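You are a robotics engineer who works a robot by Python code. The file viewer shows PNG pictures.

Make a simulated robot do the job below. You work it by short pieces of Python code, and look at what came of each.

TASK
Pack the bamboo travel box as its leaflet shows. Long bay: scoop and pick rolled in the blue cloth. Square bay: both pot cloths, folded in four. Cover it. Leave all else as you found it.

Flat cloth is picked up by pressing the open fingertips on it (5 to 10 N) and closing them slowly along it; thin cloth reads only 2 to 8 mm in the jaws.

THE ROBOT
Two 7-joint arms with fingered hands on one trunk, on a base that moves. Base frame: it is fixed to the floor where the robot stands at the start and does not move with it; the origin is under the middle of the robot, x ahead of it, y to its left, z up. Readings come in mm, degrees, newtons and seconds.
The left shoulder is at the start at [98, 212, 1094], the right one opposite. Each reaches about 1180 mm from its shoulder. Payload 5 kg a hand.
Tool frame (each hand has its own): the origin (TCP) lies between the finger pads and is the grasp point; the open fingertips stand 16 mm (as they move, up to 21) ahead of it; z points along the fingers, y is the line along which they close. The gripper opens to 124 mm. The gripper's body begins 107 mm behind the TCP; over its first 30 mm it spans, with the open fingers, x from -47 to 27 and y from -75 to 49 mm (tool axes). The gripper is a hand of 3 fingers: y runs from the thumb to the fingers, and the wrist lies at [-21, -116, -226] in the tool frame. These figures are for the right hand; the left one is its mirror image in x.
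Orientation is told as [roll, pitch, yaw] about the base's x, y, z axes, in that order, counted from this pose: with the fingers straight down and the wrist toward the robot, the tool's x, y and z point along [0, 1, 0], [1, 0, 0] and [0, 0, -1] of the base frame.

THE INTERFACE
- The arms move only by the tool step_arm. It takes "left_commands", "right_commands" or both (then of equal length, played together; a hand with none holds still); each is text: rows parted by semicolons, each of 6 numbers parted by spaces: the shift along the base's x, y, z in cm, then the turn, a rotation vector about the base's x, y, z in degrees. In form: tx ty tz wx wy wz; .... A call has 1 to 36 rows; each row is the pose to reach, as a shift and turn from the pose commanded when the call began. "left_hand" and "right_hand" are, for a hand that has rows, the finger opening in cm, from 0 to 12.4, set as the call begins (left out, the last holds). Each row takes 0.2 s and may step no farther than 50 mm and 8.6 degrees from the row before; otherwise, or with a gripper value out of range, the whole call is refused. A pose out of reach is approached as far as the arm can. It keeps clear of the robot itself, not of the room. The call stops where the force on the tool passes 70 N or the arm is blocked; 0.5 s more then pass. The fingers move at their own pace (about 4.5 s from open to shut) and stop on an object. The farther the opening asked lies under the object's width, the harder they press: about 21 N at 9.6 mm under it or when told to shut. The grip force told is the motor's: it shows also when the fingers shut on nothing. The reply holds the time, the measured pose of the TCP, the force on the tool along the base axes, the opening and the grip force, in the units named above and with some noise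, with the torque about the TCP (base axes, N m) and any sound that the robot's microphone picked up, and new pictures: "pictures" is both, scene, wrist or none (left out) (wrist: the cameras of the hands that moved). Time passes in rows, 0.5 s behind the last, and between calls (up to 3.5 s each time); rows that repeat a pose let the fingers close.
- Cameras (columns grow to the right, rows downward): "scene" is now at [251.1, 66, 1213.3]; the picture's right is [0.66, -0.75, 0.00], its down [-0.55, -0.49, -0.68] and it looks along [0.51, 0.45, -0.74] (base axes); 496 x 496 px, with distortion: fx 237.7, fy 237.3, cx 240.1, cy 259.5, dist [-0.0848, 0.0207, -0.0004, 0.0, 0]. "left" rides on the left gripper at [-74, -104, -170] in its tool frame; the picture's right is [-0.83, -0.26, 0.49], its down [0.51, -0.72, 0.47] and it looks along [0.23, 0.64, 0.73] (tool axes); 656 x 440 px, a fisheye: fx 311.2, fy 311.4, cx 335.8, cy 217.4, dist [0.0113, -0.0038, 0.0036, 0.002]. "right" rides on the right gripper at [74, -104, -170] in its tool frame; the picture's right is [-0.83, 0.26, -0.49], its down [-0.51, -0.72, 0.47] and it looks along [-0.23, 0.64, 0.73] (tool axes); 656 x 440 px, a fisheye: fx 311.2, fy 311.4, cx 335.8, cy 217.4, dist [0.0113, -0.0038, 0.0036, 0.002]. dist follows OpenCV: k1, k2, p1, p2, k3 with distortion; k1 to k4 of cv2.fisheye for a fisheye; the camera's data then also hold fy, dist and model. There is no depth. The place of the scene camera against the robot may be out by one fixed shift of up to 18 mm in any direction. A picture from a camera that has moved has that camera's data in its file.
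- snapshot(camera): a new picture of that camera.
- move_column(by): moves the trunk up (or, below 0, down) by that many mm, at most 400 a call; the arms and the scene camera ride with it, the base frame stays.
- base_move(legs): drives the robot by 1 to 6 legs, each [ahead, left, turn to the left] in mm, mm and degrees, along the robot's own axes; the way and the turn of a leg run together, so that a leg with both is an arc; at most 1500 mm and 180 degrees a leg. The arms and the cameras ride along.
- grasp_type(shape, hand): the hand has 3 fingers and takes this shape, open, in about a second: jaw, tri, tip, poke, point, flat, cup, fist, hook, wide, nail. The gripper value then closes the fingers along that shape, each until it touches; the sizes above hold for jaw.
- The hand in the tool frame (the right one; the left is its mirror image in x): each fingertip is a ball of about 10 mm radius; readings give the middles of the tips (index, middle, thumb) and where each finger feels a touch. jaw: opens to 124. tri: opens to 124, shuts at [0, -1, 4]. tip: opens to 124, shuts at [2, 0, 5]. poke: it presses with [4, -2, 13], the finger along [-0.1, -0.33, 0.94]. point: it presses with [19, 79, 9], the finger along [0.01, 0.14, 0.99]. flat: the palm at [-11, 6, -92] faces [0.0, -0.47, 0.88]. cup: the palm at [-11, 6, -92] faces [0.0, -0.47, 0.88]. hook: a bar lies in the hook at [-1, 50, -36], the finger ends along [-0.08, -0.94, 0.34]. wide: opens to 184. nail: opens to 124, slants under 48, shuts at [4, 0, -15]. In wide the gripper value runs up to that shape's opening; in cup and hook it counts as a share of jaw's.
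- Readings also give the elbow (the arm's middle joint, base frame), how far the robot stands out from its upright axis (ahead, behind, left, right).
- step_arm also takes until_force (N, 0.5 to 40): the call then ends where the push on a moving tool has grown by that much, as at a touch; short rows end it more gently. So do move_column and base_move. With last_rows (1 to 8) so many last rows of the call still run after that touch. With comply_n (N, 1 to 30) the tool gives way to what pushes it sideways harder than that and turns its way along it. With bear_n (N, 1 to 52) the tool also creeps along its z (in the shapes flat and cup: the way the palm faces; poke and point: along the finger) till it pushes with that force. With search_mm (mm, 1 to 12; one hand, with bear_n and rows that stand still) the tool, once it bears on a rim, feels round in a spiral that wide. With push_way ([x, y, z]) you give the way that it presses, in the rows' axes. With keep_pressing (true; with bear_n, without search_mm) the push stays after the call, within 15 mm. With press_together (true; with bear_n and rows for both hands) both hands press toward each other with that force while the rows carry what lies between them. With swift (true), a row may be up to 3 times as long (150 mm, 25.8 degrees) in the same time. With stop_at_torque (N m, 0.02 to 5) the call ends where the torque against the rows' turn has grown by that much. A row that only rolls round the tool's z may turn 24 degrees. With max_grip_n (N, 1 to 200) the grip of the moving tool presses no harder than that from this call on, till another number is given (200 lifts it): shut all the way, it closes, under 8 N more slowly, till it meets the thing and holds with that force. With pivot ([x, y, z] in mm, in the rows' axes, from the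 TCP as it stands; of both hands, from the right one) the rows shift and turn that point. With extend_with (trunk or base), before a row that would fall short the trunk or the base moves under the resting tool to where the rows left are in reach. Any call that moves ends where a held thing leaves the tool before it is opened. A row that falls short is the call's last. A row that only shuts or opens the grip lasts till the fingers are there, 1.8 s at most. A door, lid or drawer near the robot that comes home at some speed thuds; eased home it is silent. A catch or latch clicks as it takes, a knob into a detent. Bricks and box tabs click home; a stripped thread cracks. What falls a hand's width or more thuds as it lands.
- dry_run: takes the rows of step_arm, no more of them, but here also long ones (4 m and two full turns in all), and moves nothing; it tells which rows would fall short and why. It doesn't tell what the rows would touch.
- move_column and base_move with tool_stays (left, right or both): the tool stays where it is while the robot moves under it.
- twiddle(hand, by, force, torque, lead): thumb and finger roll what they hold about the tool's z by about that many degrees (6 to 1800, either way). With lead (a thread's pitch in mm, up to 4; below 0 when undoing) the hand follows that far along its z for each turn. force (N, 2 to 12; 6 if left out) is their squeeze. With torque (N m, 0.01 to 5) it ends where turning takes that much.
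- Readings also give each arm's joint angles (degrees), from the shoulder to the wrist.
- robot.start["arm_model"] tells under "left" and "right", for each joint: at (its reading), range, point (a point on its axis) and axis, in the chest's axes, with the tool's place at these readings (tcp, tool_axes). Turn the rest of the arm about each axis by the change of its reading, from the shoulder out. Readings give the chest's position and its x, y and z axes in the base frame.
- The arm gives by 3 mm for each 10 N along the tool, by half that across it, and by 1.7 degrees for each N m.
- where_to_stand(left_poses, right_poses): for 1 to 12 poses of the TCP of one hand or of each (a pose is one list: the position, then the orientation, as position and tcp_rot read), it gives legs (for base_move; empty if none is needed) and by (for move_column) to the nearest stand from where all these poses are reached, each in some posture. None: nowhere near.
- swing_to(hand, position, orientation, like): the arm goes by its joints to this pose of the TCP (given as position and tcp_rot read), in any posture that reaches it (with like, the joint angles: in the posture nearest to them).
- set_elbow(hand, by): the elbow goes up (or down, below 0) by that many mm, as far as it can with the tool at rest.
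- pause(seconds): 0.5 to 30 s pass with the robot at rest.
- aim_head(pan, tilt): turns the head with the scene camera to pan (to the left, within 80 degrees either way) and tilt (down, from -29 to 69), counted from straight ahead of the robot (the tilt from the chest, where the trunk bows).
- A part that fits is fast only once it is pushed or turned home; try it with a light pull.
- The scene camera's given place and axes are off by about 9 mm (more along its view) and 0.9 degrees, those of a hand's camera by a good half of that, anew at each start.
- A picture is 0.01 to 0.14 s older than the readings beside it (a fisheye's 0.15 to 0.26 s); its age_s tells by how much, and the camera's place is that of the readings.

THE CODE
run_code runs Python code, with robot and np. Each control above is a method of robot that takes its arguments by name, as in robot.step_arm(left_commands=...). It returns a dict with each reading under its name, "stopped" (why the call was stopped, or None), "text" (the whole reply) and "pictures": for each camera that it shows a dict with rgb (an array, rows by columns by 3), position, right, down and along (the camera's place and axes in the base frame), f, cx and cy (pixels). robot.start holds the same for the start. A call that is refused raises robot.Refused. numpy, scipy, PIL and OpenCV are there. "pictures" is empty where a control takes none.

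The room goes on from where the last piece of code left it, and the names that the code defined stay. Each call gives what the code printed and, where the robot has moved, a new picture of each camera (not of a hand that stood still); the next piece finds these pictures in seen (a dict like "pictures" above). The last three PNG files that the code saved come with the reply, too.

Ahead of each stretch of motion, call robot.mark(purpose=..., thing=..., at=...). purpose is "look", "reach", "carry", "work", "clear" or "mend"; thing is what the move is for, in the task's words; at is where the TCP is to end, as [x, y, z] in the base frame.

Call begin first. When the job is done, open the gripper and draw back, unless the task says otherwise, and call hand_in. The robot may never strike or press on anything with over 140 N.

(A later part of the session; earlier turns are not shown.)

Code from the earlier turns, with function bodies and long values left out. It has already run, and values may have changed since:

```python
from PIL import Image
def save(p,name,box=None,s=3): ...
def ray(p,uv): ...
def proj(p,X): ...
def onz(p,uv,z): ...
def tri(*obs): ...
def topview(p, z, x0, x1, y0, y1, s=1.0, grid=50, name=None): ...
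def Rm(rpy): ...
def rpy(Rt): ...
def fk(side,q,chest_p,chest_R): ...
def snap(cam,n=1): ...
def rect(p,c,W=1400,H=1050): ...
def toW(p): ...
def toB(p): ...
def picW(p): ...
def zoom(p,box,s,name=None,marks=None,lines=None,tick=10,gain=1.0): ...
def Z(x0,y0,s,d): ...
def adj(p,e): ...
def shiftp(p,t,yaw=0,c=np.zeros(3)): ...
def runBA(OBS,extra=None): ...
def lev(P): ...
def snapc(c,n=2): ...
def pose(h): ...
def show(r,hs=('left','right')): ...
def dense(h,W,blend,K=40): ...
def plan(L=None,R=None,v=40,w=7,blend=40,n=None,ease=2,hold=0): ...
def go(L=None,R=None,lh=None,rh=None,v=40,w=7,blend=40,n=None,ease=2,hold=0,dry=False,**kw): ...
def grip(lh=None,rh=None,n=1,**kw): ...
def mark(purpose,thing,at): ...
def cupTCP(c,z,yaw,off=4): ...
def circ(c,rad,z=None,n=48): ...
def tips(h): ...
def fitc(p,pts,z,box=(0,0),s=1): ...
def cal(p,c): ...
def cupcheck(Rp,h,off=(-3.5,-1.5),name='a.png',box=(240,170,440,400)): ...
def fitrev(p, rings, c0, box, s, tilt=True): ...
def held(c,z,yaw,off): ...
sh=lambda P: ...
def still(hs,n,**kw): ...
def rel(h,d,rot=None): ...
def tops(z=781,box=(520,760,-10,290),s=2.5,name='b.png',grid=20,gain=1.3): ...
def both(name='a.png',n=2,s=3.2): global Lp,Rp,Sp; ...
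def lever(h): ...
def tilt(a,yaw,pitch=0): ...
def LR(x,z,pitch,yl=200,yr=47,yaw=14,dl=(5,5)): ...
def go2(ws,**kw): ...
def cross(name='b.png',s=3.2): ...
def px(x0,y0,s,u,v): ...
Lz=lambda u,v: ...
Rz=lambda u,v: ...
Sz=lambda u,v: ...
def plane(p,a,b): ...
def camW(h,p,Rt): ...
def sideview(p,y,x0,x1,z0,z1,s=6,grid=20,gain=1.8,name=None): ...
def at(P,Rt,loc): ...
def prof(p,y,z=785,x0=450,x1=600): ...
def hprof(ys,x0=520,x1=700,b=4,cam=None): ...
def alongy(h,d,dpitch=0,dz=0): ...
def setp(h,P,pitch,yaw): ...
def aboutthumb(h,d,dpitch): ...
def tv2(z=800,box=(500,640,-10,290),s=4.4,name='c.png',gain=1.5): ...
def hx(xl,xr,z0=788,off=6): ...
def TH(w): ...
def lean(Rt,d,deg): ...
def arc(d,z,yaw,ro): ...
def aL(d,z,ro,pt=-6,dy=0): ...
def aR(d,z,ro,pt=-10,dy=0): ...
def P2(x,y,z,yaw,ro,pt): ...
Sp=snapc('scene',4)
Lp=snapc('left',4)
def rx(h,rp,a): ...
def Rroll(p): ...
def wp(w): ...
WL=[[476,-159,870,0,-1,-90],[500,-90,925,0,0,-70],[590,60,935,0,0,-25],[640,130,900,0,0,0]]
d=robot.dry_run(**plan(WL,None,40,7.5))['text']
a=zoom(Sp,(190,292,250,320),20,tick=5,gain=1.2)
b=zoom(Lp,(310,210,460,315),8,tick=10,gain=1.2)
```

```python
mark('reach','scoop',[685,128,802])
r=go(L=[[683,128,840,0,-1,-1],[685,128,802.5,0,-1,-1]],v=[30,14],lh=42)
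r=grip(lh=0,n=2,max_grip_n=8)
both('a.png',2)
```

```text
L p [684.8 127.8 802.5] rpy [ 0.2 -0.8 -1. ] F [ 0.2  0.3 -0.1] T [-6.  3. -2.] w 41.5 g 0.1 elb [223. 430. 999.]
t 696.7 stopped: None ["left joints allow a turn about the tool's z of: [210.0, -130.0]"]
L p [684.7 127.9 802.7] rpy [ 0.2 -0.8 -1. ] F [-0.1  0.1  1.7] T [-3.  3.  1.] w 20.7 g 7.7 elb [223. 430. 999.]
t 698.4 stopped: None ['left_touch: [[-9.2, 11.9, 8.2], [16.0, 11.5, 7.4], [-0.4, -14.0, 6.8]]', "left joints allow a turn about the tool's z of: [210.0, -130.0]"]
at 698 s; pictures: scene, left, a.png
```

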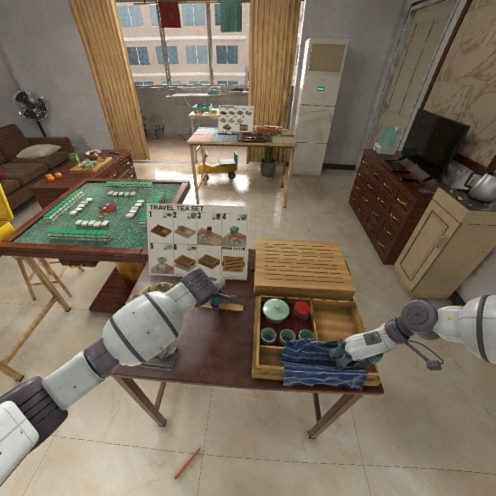

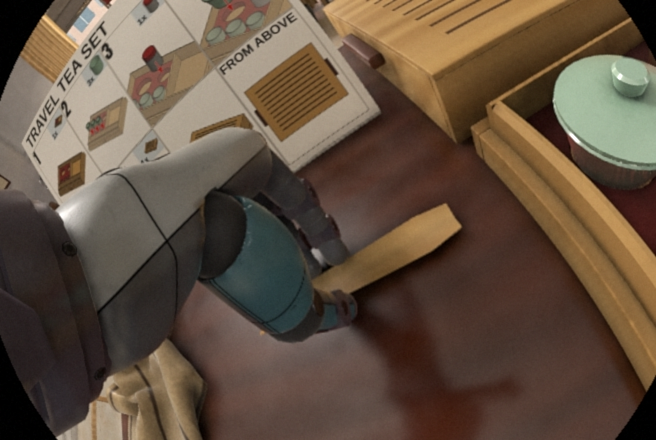

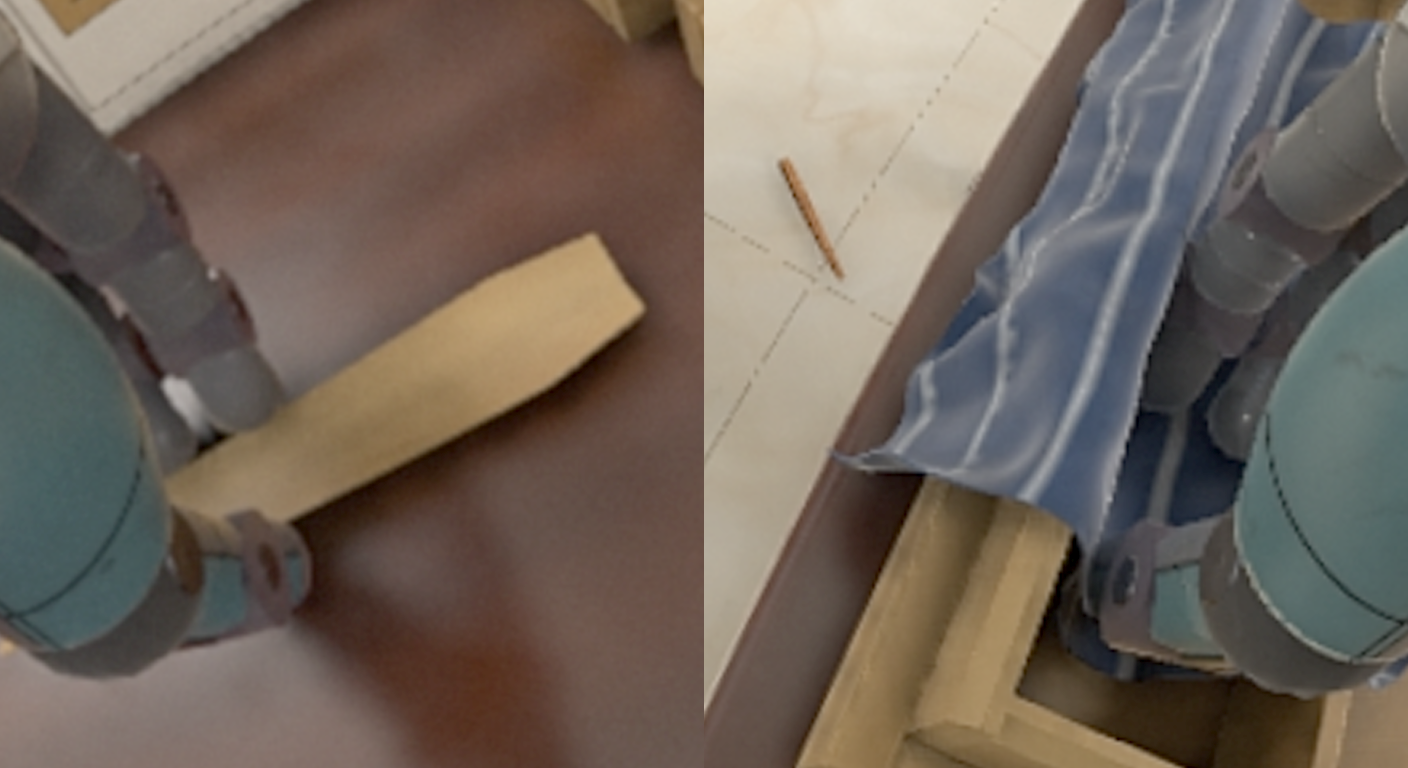

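```python
mark('carry','scoop',[479,-217,870])
r=go(L=[[685,128,830,0,-1,-1]],n=3,ease=1)
if r['left_gripper_force']>5 and r['left_gripper_width']>15:
    WL=[[670,120,900,0,-1,-1],[560,20,915,0,-1,-1],[490,-130,905,0,-1,0],[479,-217,870,0,-1,0]]
    WR=[[470.5,-302,860,0,-1,90],[465,-360,920,0,0,75],[455,-440,945,0,0,50],[450,-480,950,0,0,30]]
    d=robot.dry_run(**plan(WL,WR,32,7))['text']; print(d)
    r=go(L=WL,R=WR,v=32,w=7)
both('a.png',2)
zoom(Sp,(230,290,420,420),6,'b.png',tick=0,gain=1.3)
Image.fromarray((255*(topview(Lp,828,400,580,-400,-80,4.2,grid=20)/255.)**(1/1.4)).astype(np.uint8)).save('c.png')
```

```text
L p [685.4 128.8 828.8] rpy [ 0.3 -0.9 -1. ] F [ 0.3  0.5 -0.2] T [-10.   4.  -5.] w 13.9 g 0.0 elb [ 229.  434. 1005.]
t 699.3 stopped: stopped in row 3 (left hand): the held thing left the tool; the commanded pose is now the measured one ["left joints allow a turn about the tool's z of: [210.0, -120.0]", 'stopped in row 3 (left hand): the held thing left the tool; the commanded pose is now the measured one']
at 700 s; pictures: scene, left, a.png, b.png, c.png
```

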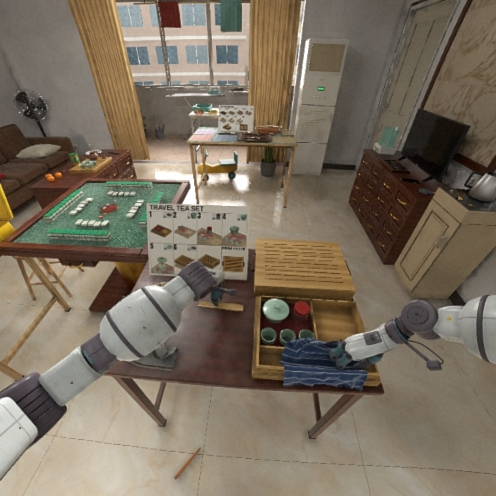

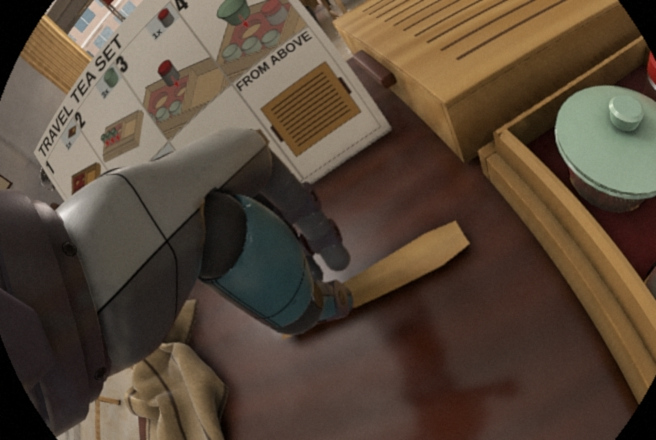

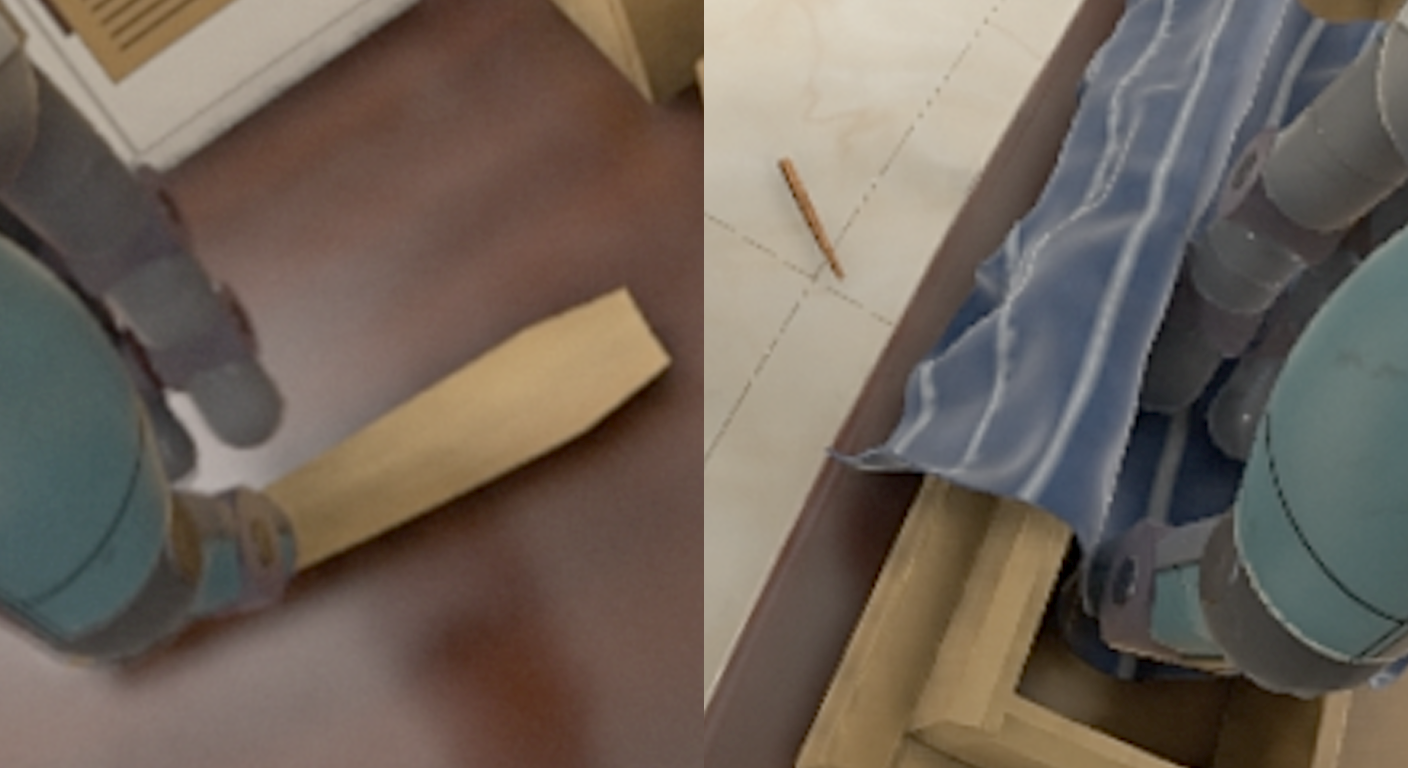

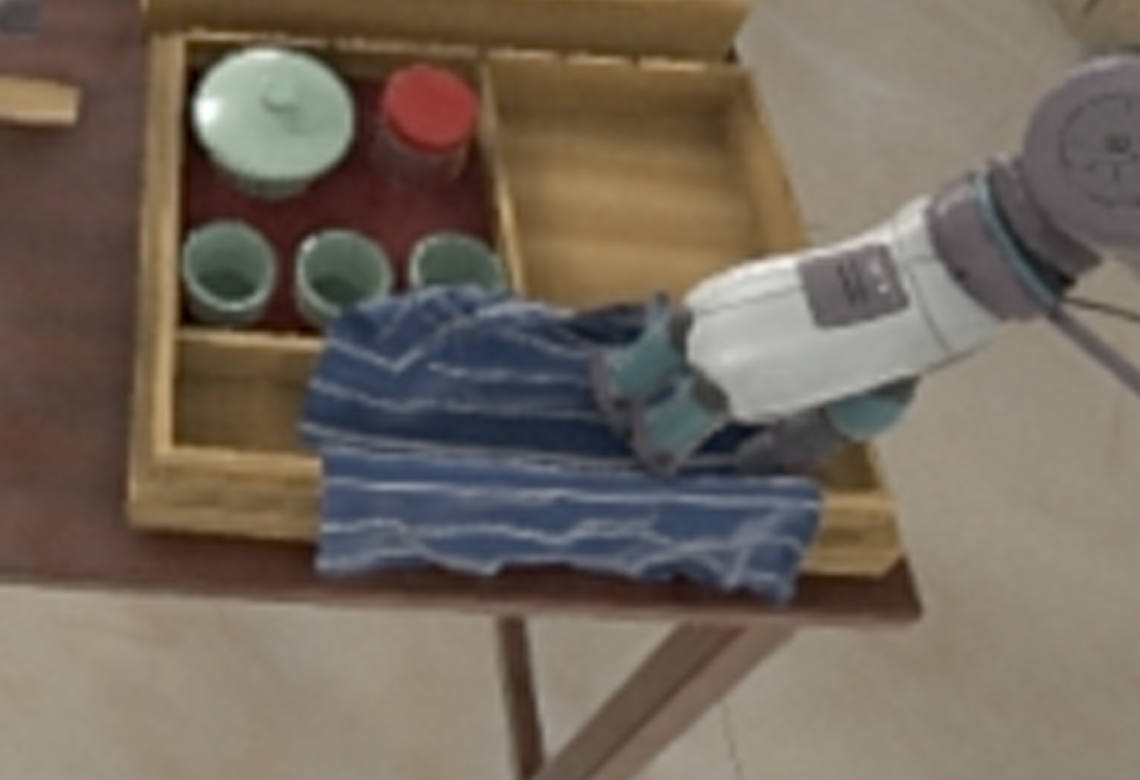

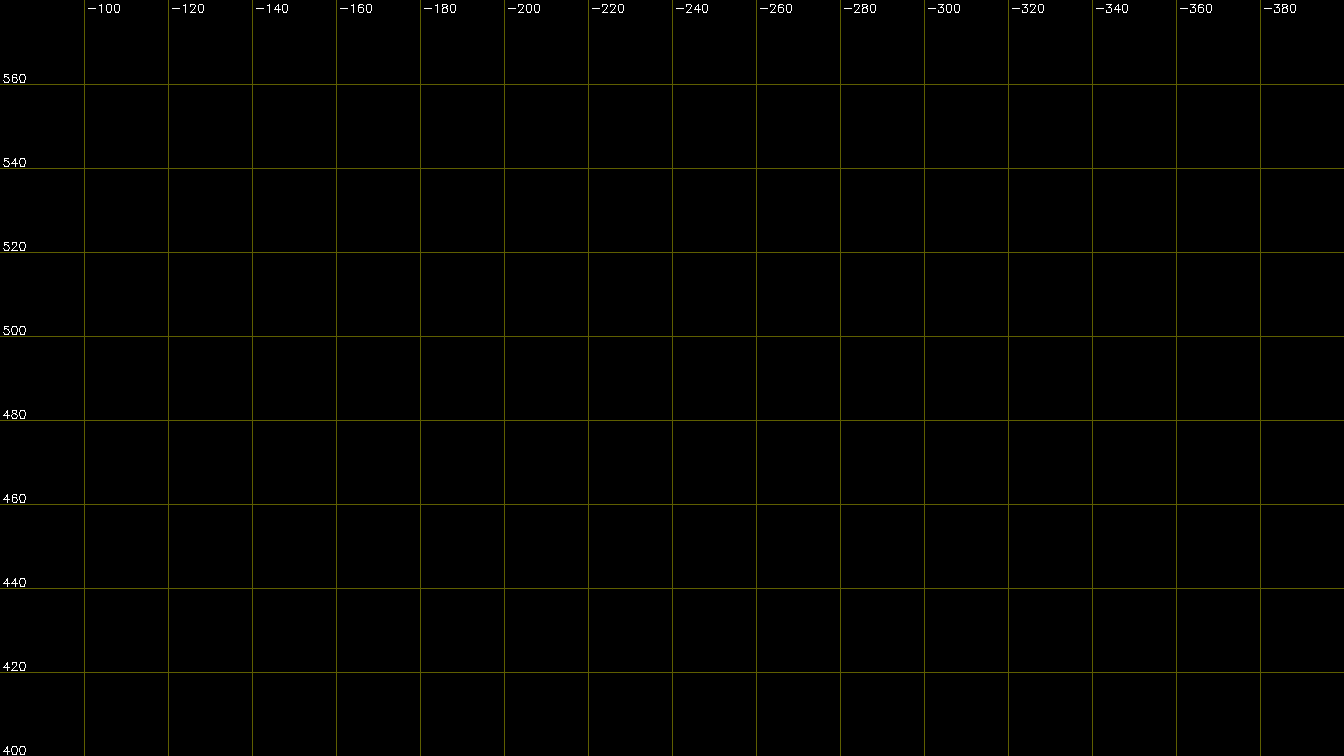

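```python
print(onz(Lp,[(260+668/3.2,130+360/3.2),(260+626/3.2,130+289/3.2),(260+330/3.2,130+556/3.2),(260+310/3.2,130+468/3.2)],795))
mark('mend','scoop',[685,128,800])
r=go(L=[[685,128,812,0,-1,-1],[685,128,801.5,0,-1,-1]],n=6,ease=1,lh=40)
r=still(['left'],4,bear_n=4)
r=still(['left'],8,lh=0,bear_n=4,max_grip_n=7)
print(r['left_fingertips'])
both('a.png',2)
```

```text
[[669.9  33.6 795. ]
 [691.1  32.5 795. ]
 [670.  122.6 795. ]
 [693.6 119.5 795. ]]
L p [684.9 128.3 801.7] rpy [ 0.2 -0.8 -1. ] F [0.5 0.4 0. ] T [-7. 10. -4.] w 40.6 g 0.0 elb [222. 429. 998.]
t 701.5 stopped: None ["left joints allow a turn about the tool's z of: [210.0, -130.0]"]
L p [685.1 128.5 800.7] rpy [ 0.2 -0.6 -1. ] F [-0.   0.9  5.5] T [-10.  26.  -5.] w 40.9 g 0.1 elb [223. 429. 998.]
t 702.5 stopped: None ['left_touch: [-, -, [-4.8, -35.2, 15.6]]', "left joints allow a turn about the tool's z of: [210.0, -130.0]"]
L p [685.1 128.  801.1] rpy [ 0.2 -0.7 -1.1] F [-0.2  1.   4.4] T [-6. 17. -7.] w 20.6 g 7.4 elb [223. 428. 997.]
t 705.5 stopped: None ['left_touch: [[-9.3, 11.7, 4.7], [14.5, 10.5, 5.3], [-2.5, -19.2, 9.9]]', "left joints allow a turn about the tool's z of: [210.0, -130.0]"]
[[-8.0, 18.9, 4.0], [15.2, 17.9, 5.4], [0.3, -23.1, 4.2]]
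at 705 s; pictures: scene, left, a.png
```

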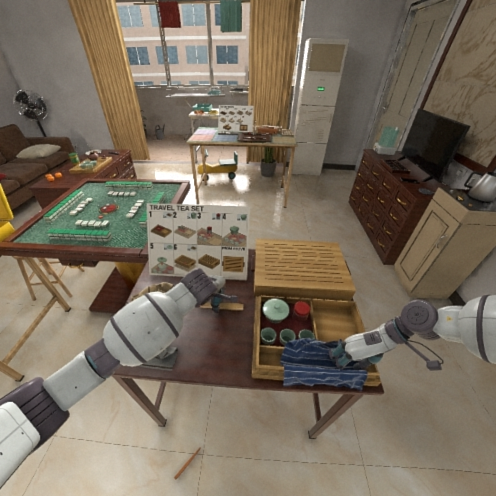

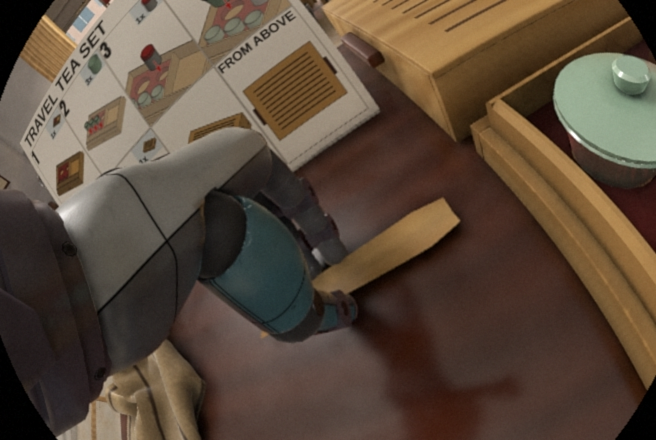

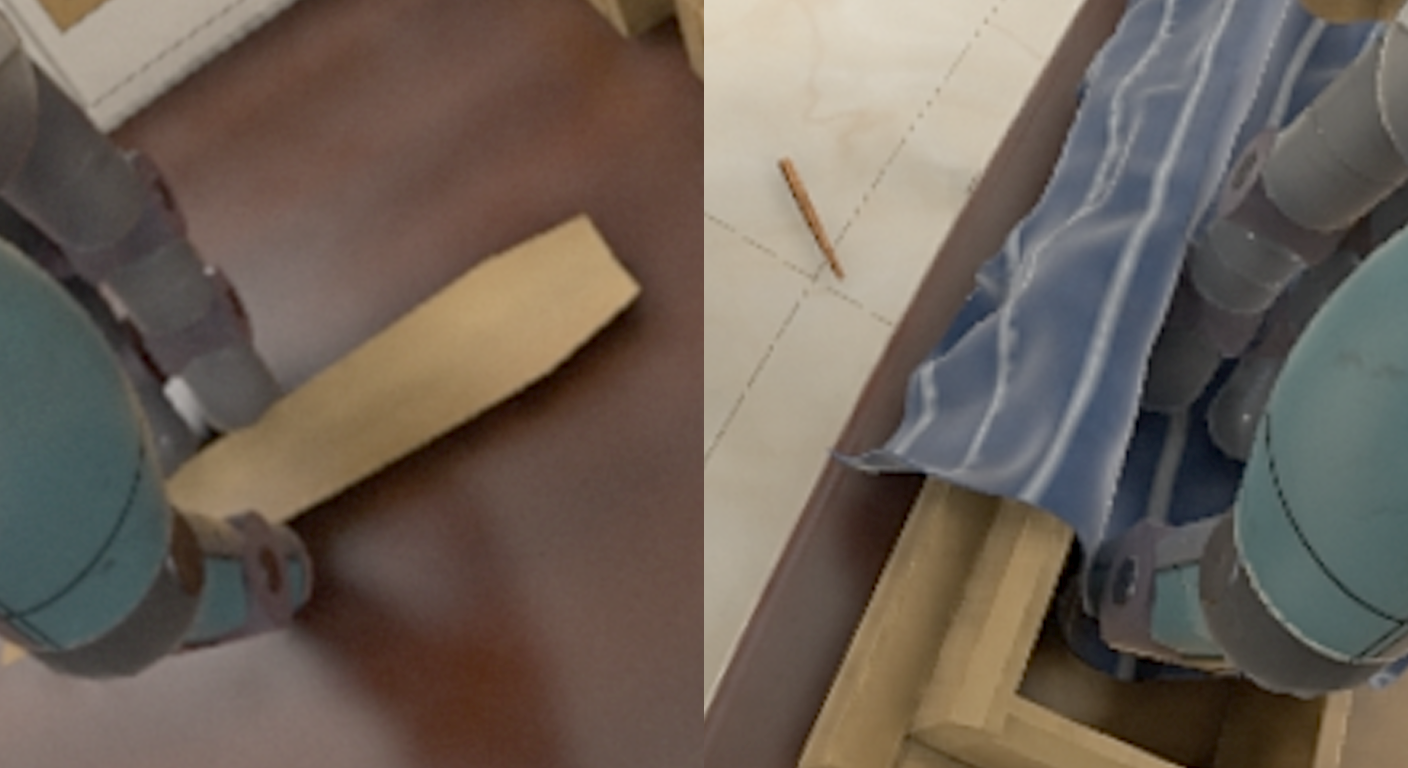

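```python
mark('carry','scoop',[479,-217,870])
r=go(L=[[685,128,824,0,-1,-1]],n=4,ease=1)
both('a.png',2)
```

```text
L p [685. 128. 823.] rpy [-0.2 -1.3 -1.1] F [ 0.5  0.1 -0.2] T [-3. 10. -3.] w 20.1 g 6.7 elb [ 224.  432. 1001.]
t 706.6 stopped: None ['left_touch: [[-9.2, 12.1, 5.5], [14.5, 9.9, 5.6], [-0.1, -14.7, 6.4]]', "left joints allow a turn about the tool's z of: [210.0, -120.0]"]
at 707 s; pictures: scene, left, a.png
```

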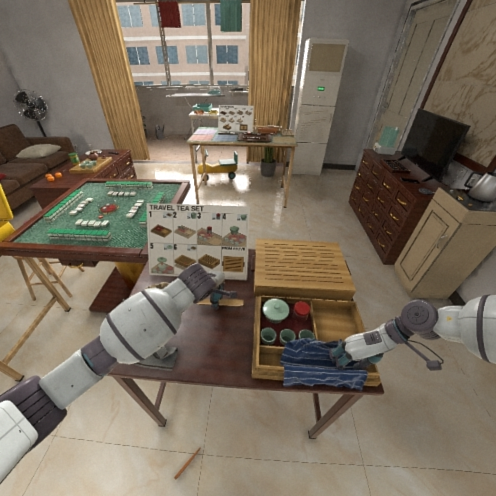

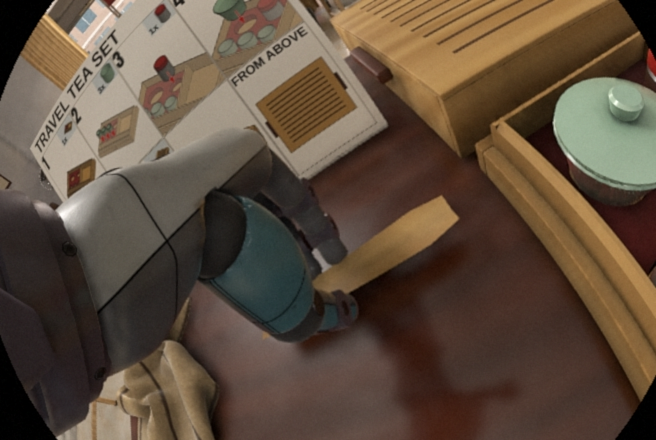

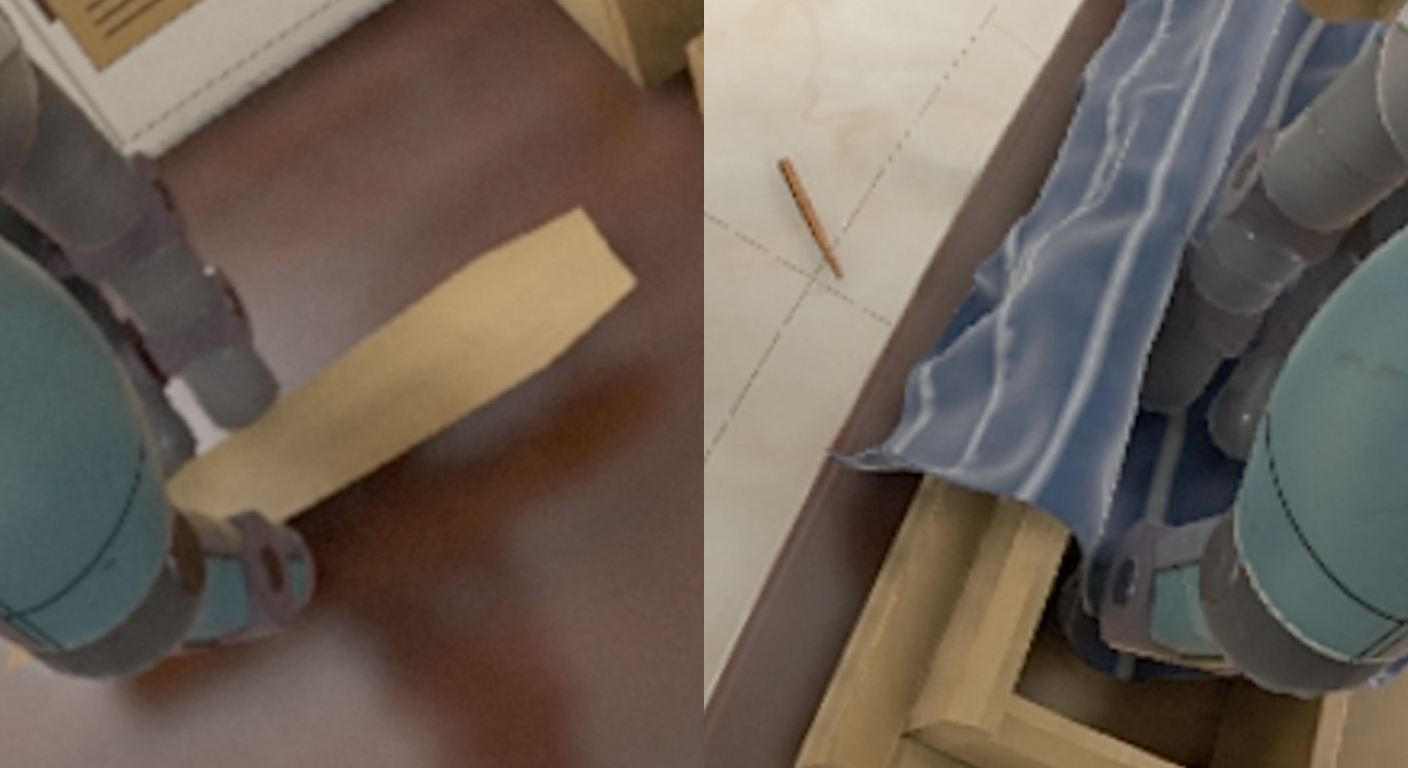

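```python
WL=[[610,115,850,0,-1,-1],[490,75,870,0,-1,-1],[479,-80,872,0,-1,-1],[479,-215,864,0,-1,-1]]
WR=[[470.5,-302,860,0,-1,90],[465,-360,920,0,0,75],[455,-440,945,0,0,50],[450,-480,950,0,0,30]]
d=robot.dry_run(**plan(WL,WR,32,7))['text']; print(d)
r=go(L=WL,R=WR,v=32,w=7)
both('a.png',2)
zoom(Sp,(230,290,420,420),6,'b.png',tick=0,gain=1.3)
Image.fromarray((255*(topview(Lp,828,400,580,-400,-80,4.2,grid=20)/255.)**(1/1.4)).astype(np.uint8)).save('c.png')
```

```text
every row is in reach
left fingertips at the last pose, as now bent (base frame): [[509.0, 704.0, 860.0], [532.0, 710.0, 859.0], [508.0, 747.0, 860.0]]
right fingertips at the last pose, as now bent (base frame): [[269.0, 687.0, 945.0], [251.0, 671.0, 945.0], [230.0, 719.0, 946.0]]
L p [ 479.3 -215.2  863.9] rpy [ 0.  -1.1 -0.9] F [ 0.6  0.5 -0.1] T [-9. 10. -5.] w 19.9 g 7.1 elb [208. 195. 933.]
R p [ 450.1 -479.7  949.9] rpy [ 0.2  0.1 29.8] F [0.5 0.1 0.1] T [-3.  8.  5.] w 27.4 g 0.0 elb [ -23. -691. 1350.]
t 710.6 stopped: None ['left_touch: [[-9.6, 11.5, 5.5], [14.8, 9.7, 5.7], [-0.9, -14.9, 6.2]]', "left joints allow a turn about the tool's z of: [260.0, -60.0]", "right joints allow a turn about the tool's z of: [0.0, -350.0]"]
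at 711 s; pictures: scene, right, left, a.png, b.png, c.png
```

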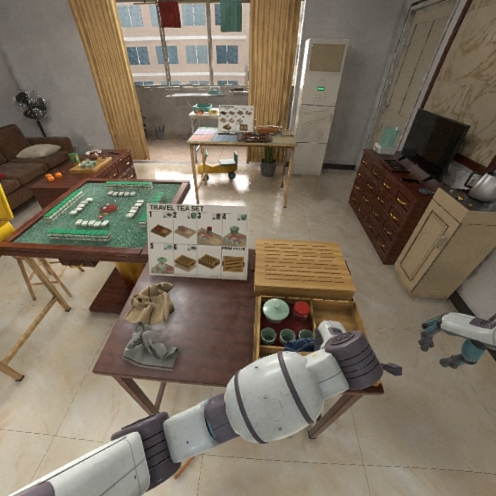

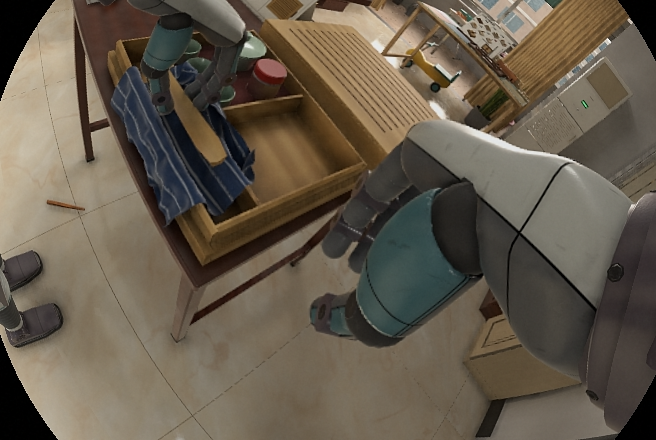

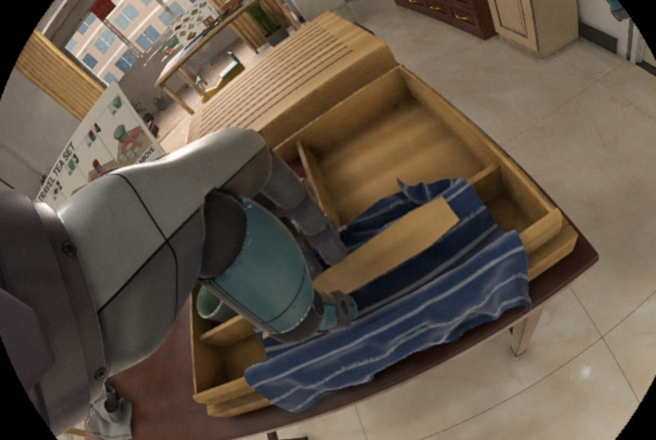

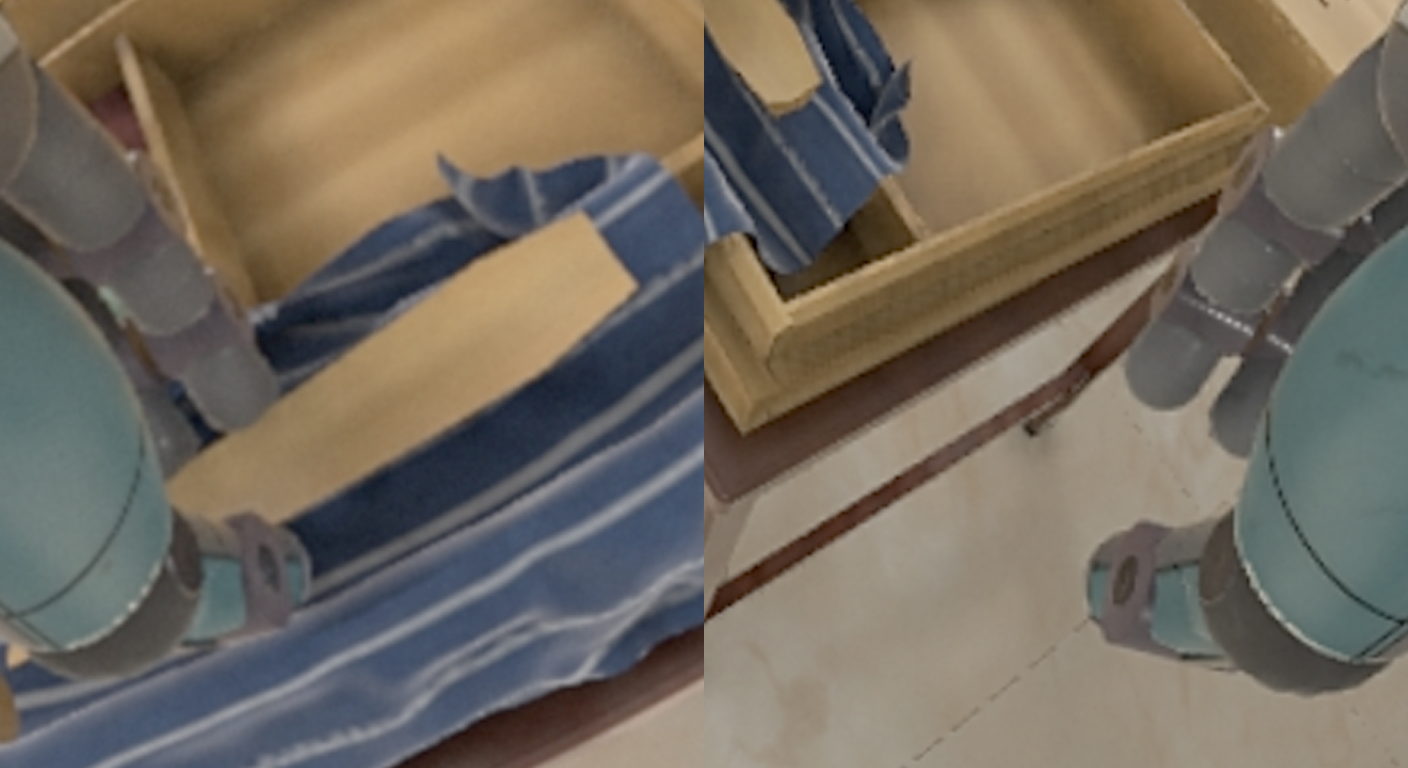

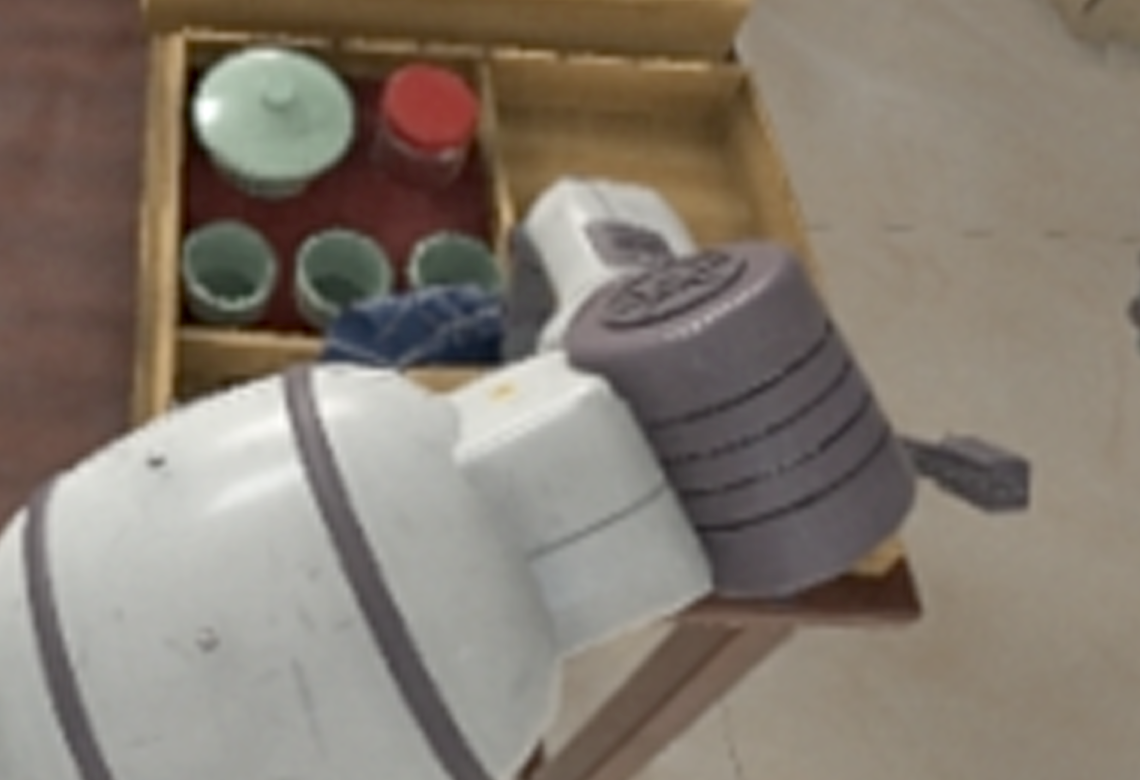

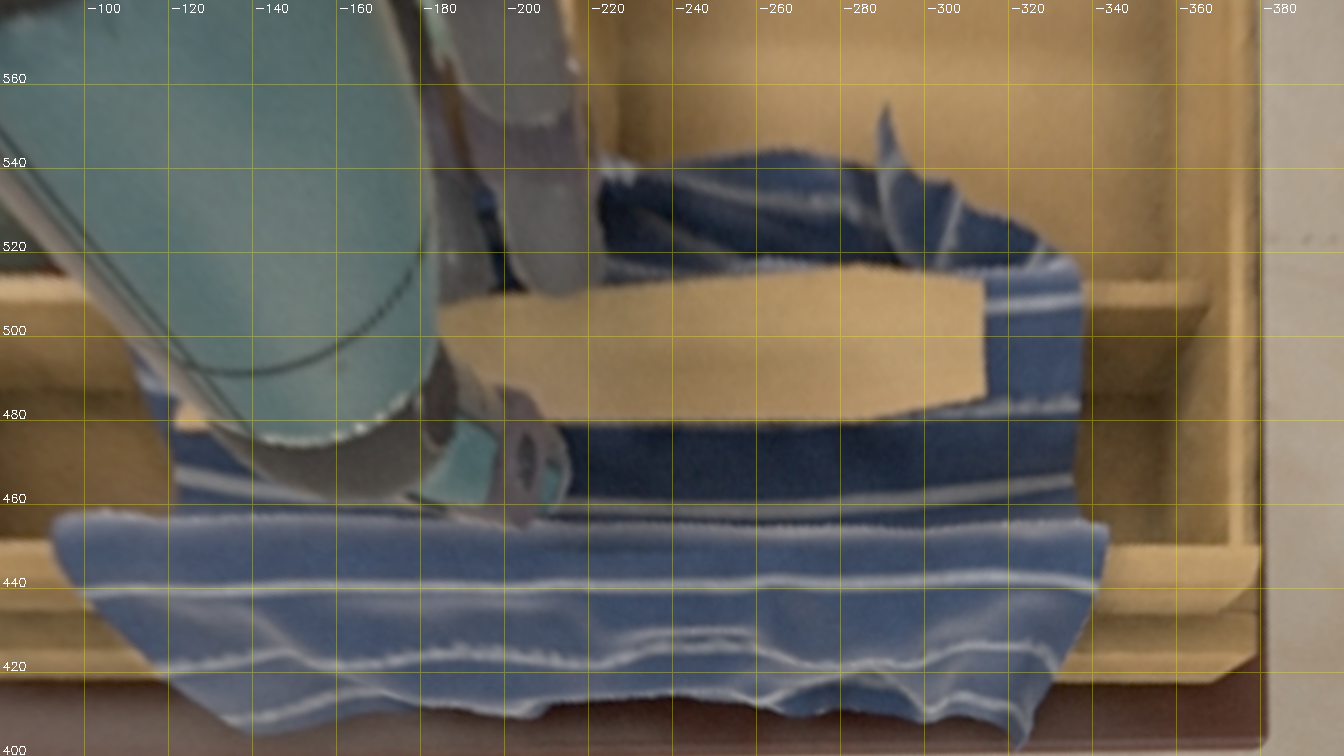

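```python
mark('carry','scoop',[481,-206,836])
r=go(L=[[481,-207,848,0,-1,-1],[481,-206,834,0,-1,-1]],n=6,ease=1,until_force=2)
both('a.png',2)
```

```text
L p [ 481.3 -206.9  841.6] rpy [ 0.  -1.1 -0.9] F [1.8 0.2 0.2] T [-4.  4. -2.] w 21.8 g 7.6 elb [199. 206. 928.]
t 712.6 stopped: stopped in row 6 (left hand): the force on the tool changed by as much as was asked; the commanded pose now lies on the row's line, as far along as the tool got ['left_touch: [[-8.9, 12.8, 4.8], [14.2, 11.0, 6.7], [0.2, -14.0, 5.3]]', "left joints allow a turn about the tool's z of: [260.0, -60.0]", "stopped in row 6 (left hand): the force on the tool changed by as much as was asked; the commanded pose now lies on the row's line, as far along as the tool got"]
at 713 s; pictures: scene, left, a.png
```

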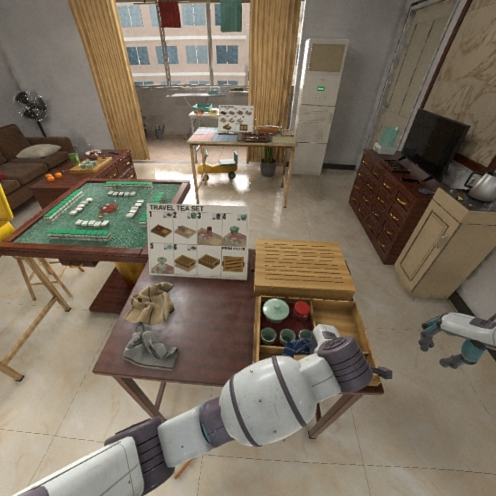

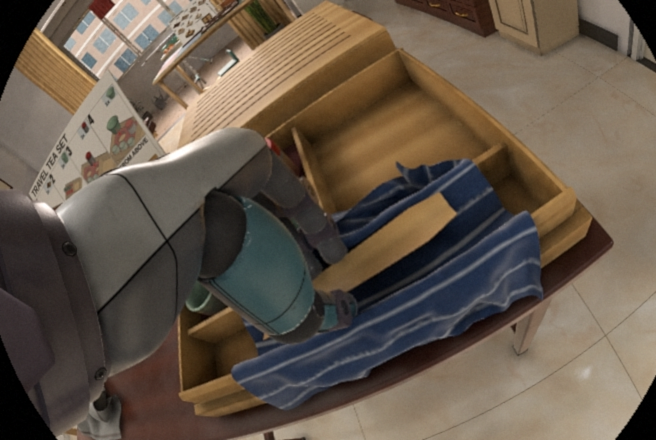

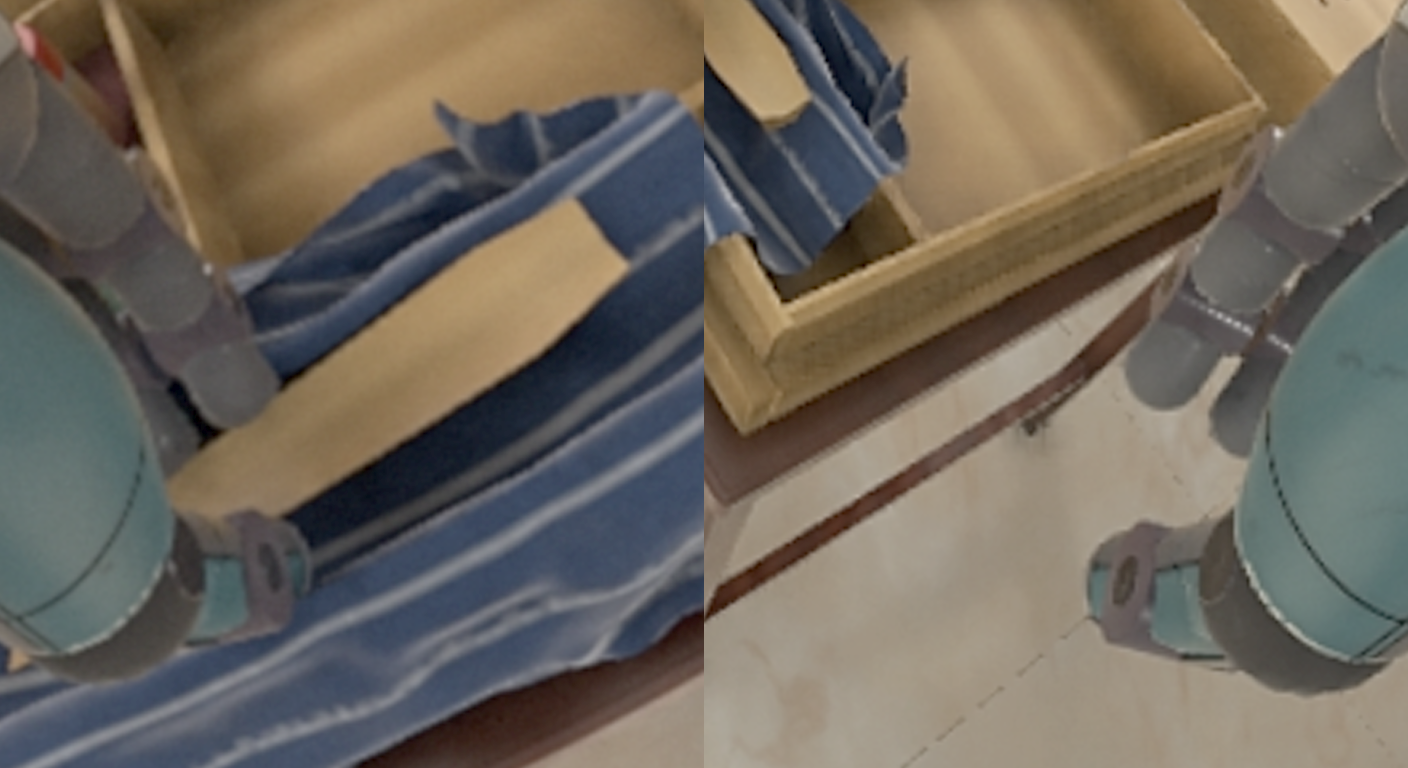

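```python
mark('clear','scoop',[478,-190,890])
r=go(L=[[482,-207,844,0,-1,-1],[482,-207,846,0,-1,-1],[478,-190,890,0,-1,0]],v=[1.5,1.5,20],ease=0.5,blend=3,lh=30)
both('a.png',2)
Image.fromarray((255*(topview(Lp,805,400,580,-400,-60,4.0,grid=20)/255.)**(1/1.4)).astype(np.uint8)).save('c.png')
```

```text
L p [ 477.5 -189.4  890.1] rpy [-0.2 -0.7  0.1] F [0.2 0.4 0. ] T [-8.  2. -3.] w 30.4 g 0.2 elb [207. 208. 933.]
t 714.6 stopped: None ["left joints allow a turn about the tool's z of: [270.0, -50.0]"]
at 715 s; pictures: scene, left, a.png, c.png
```

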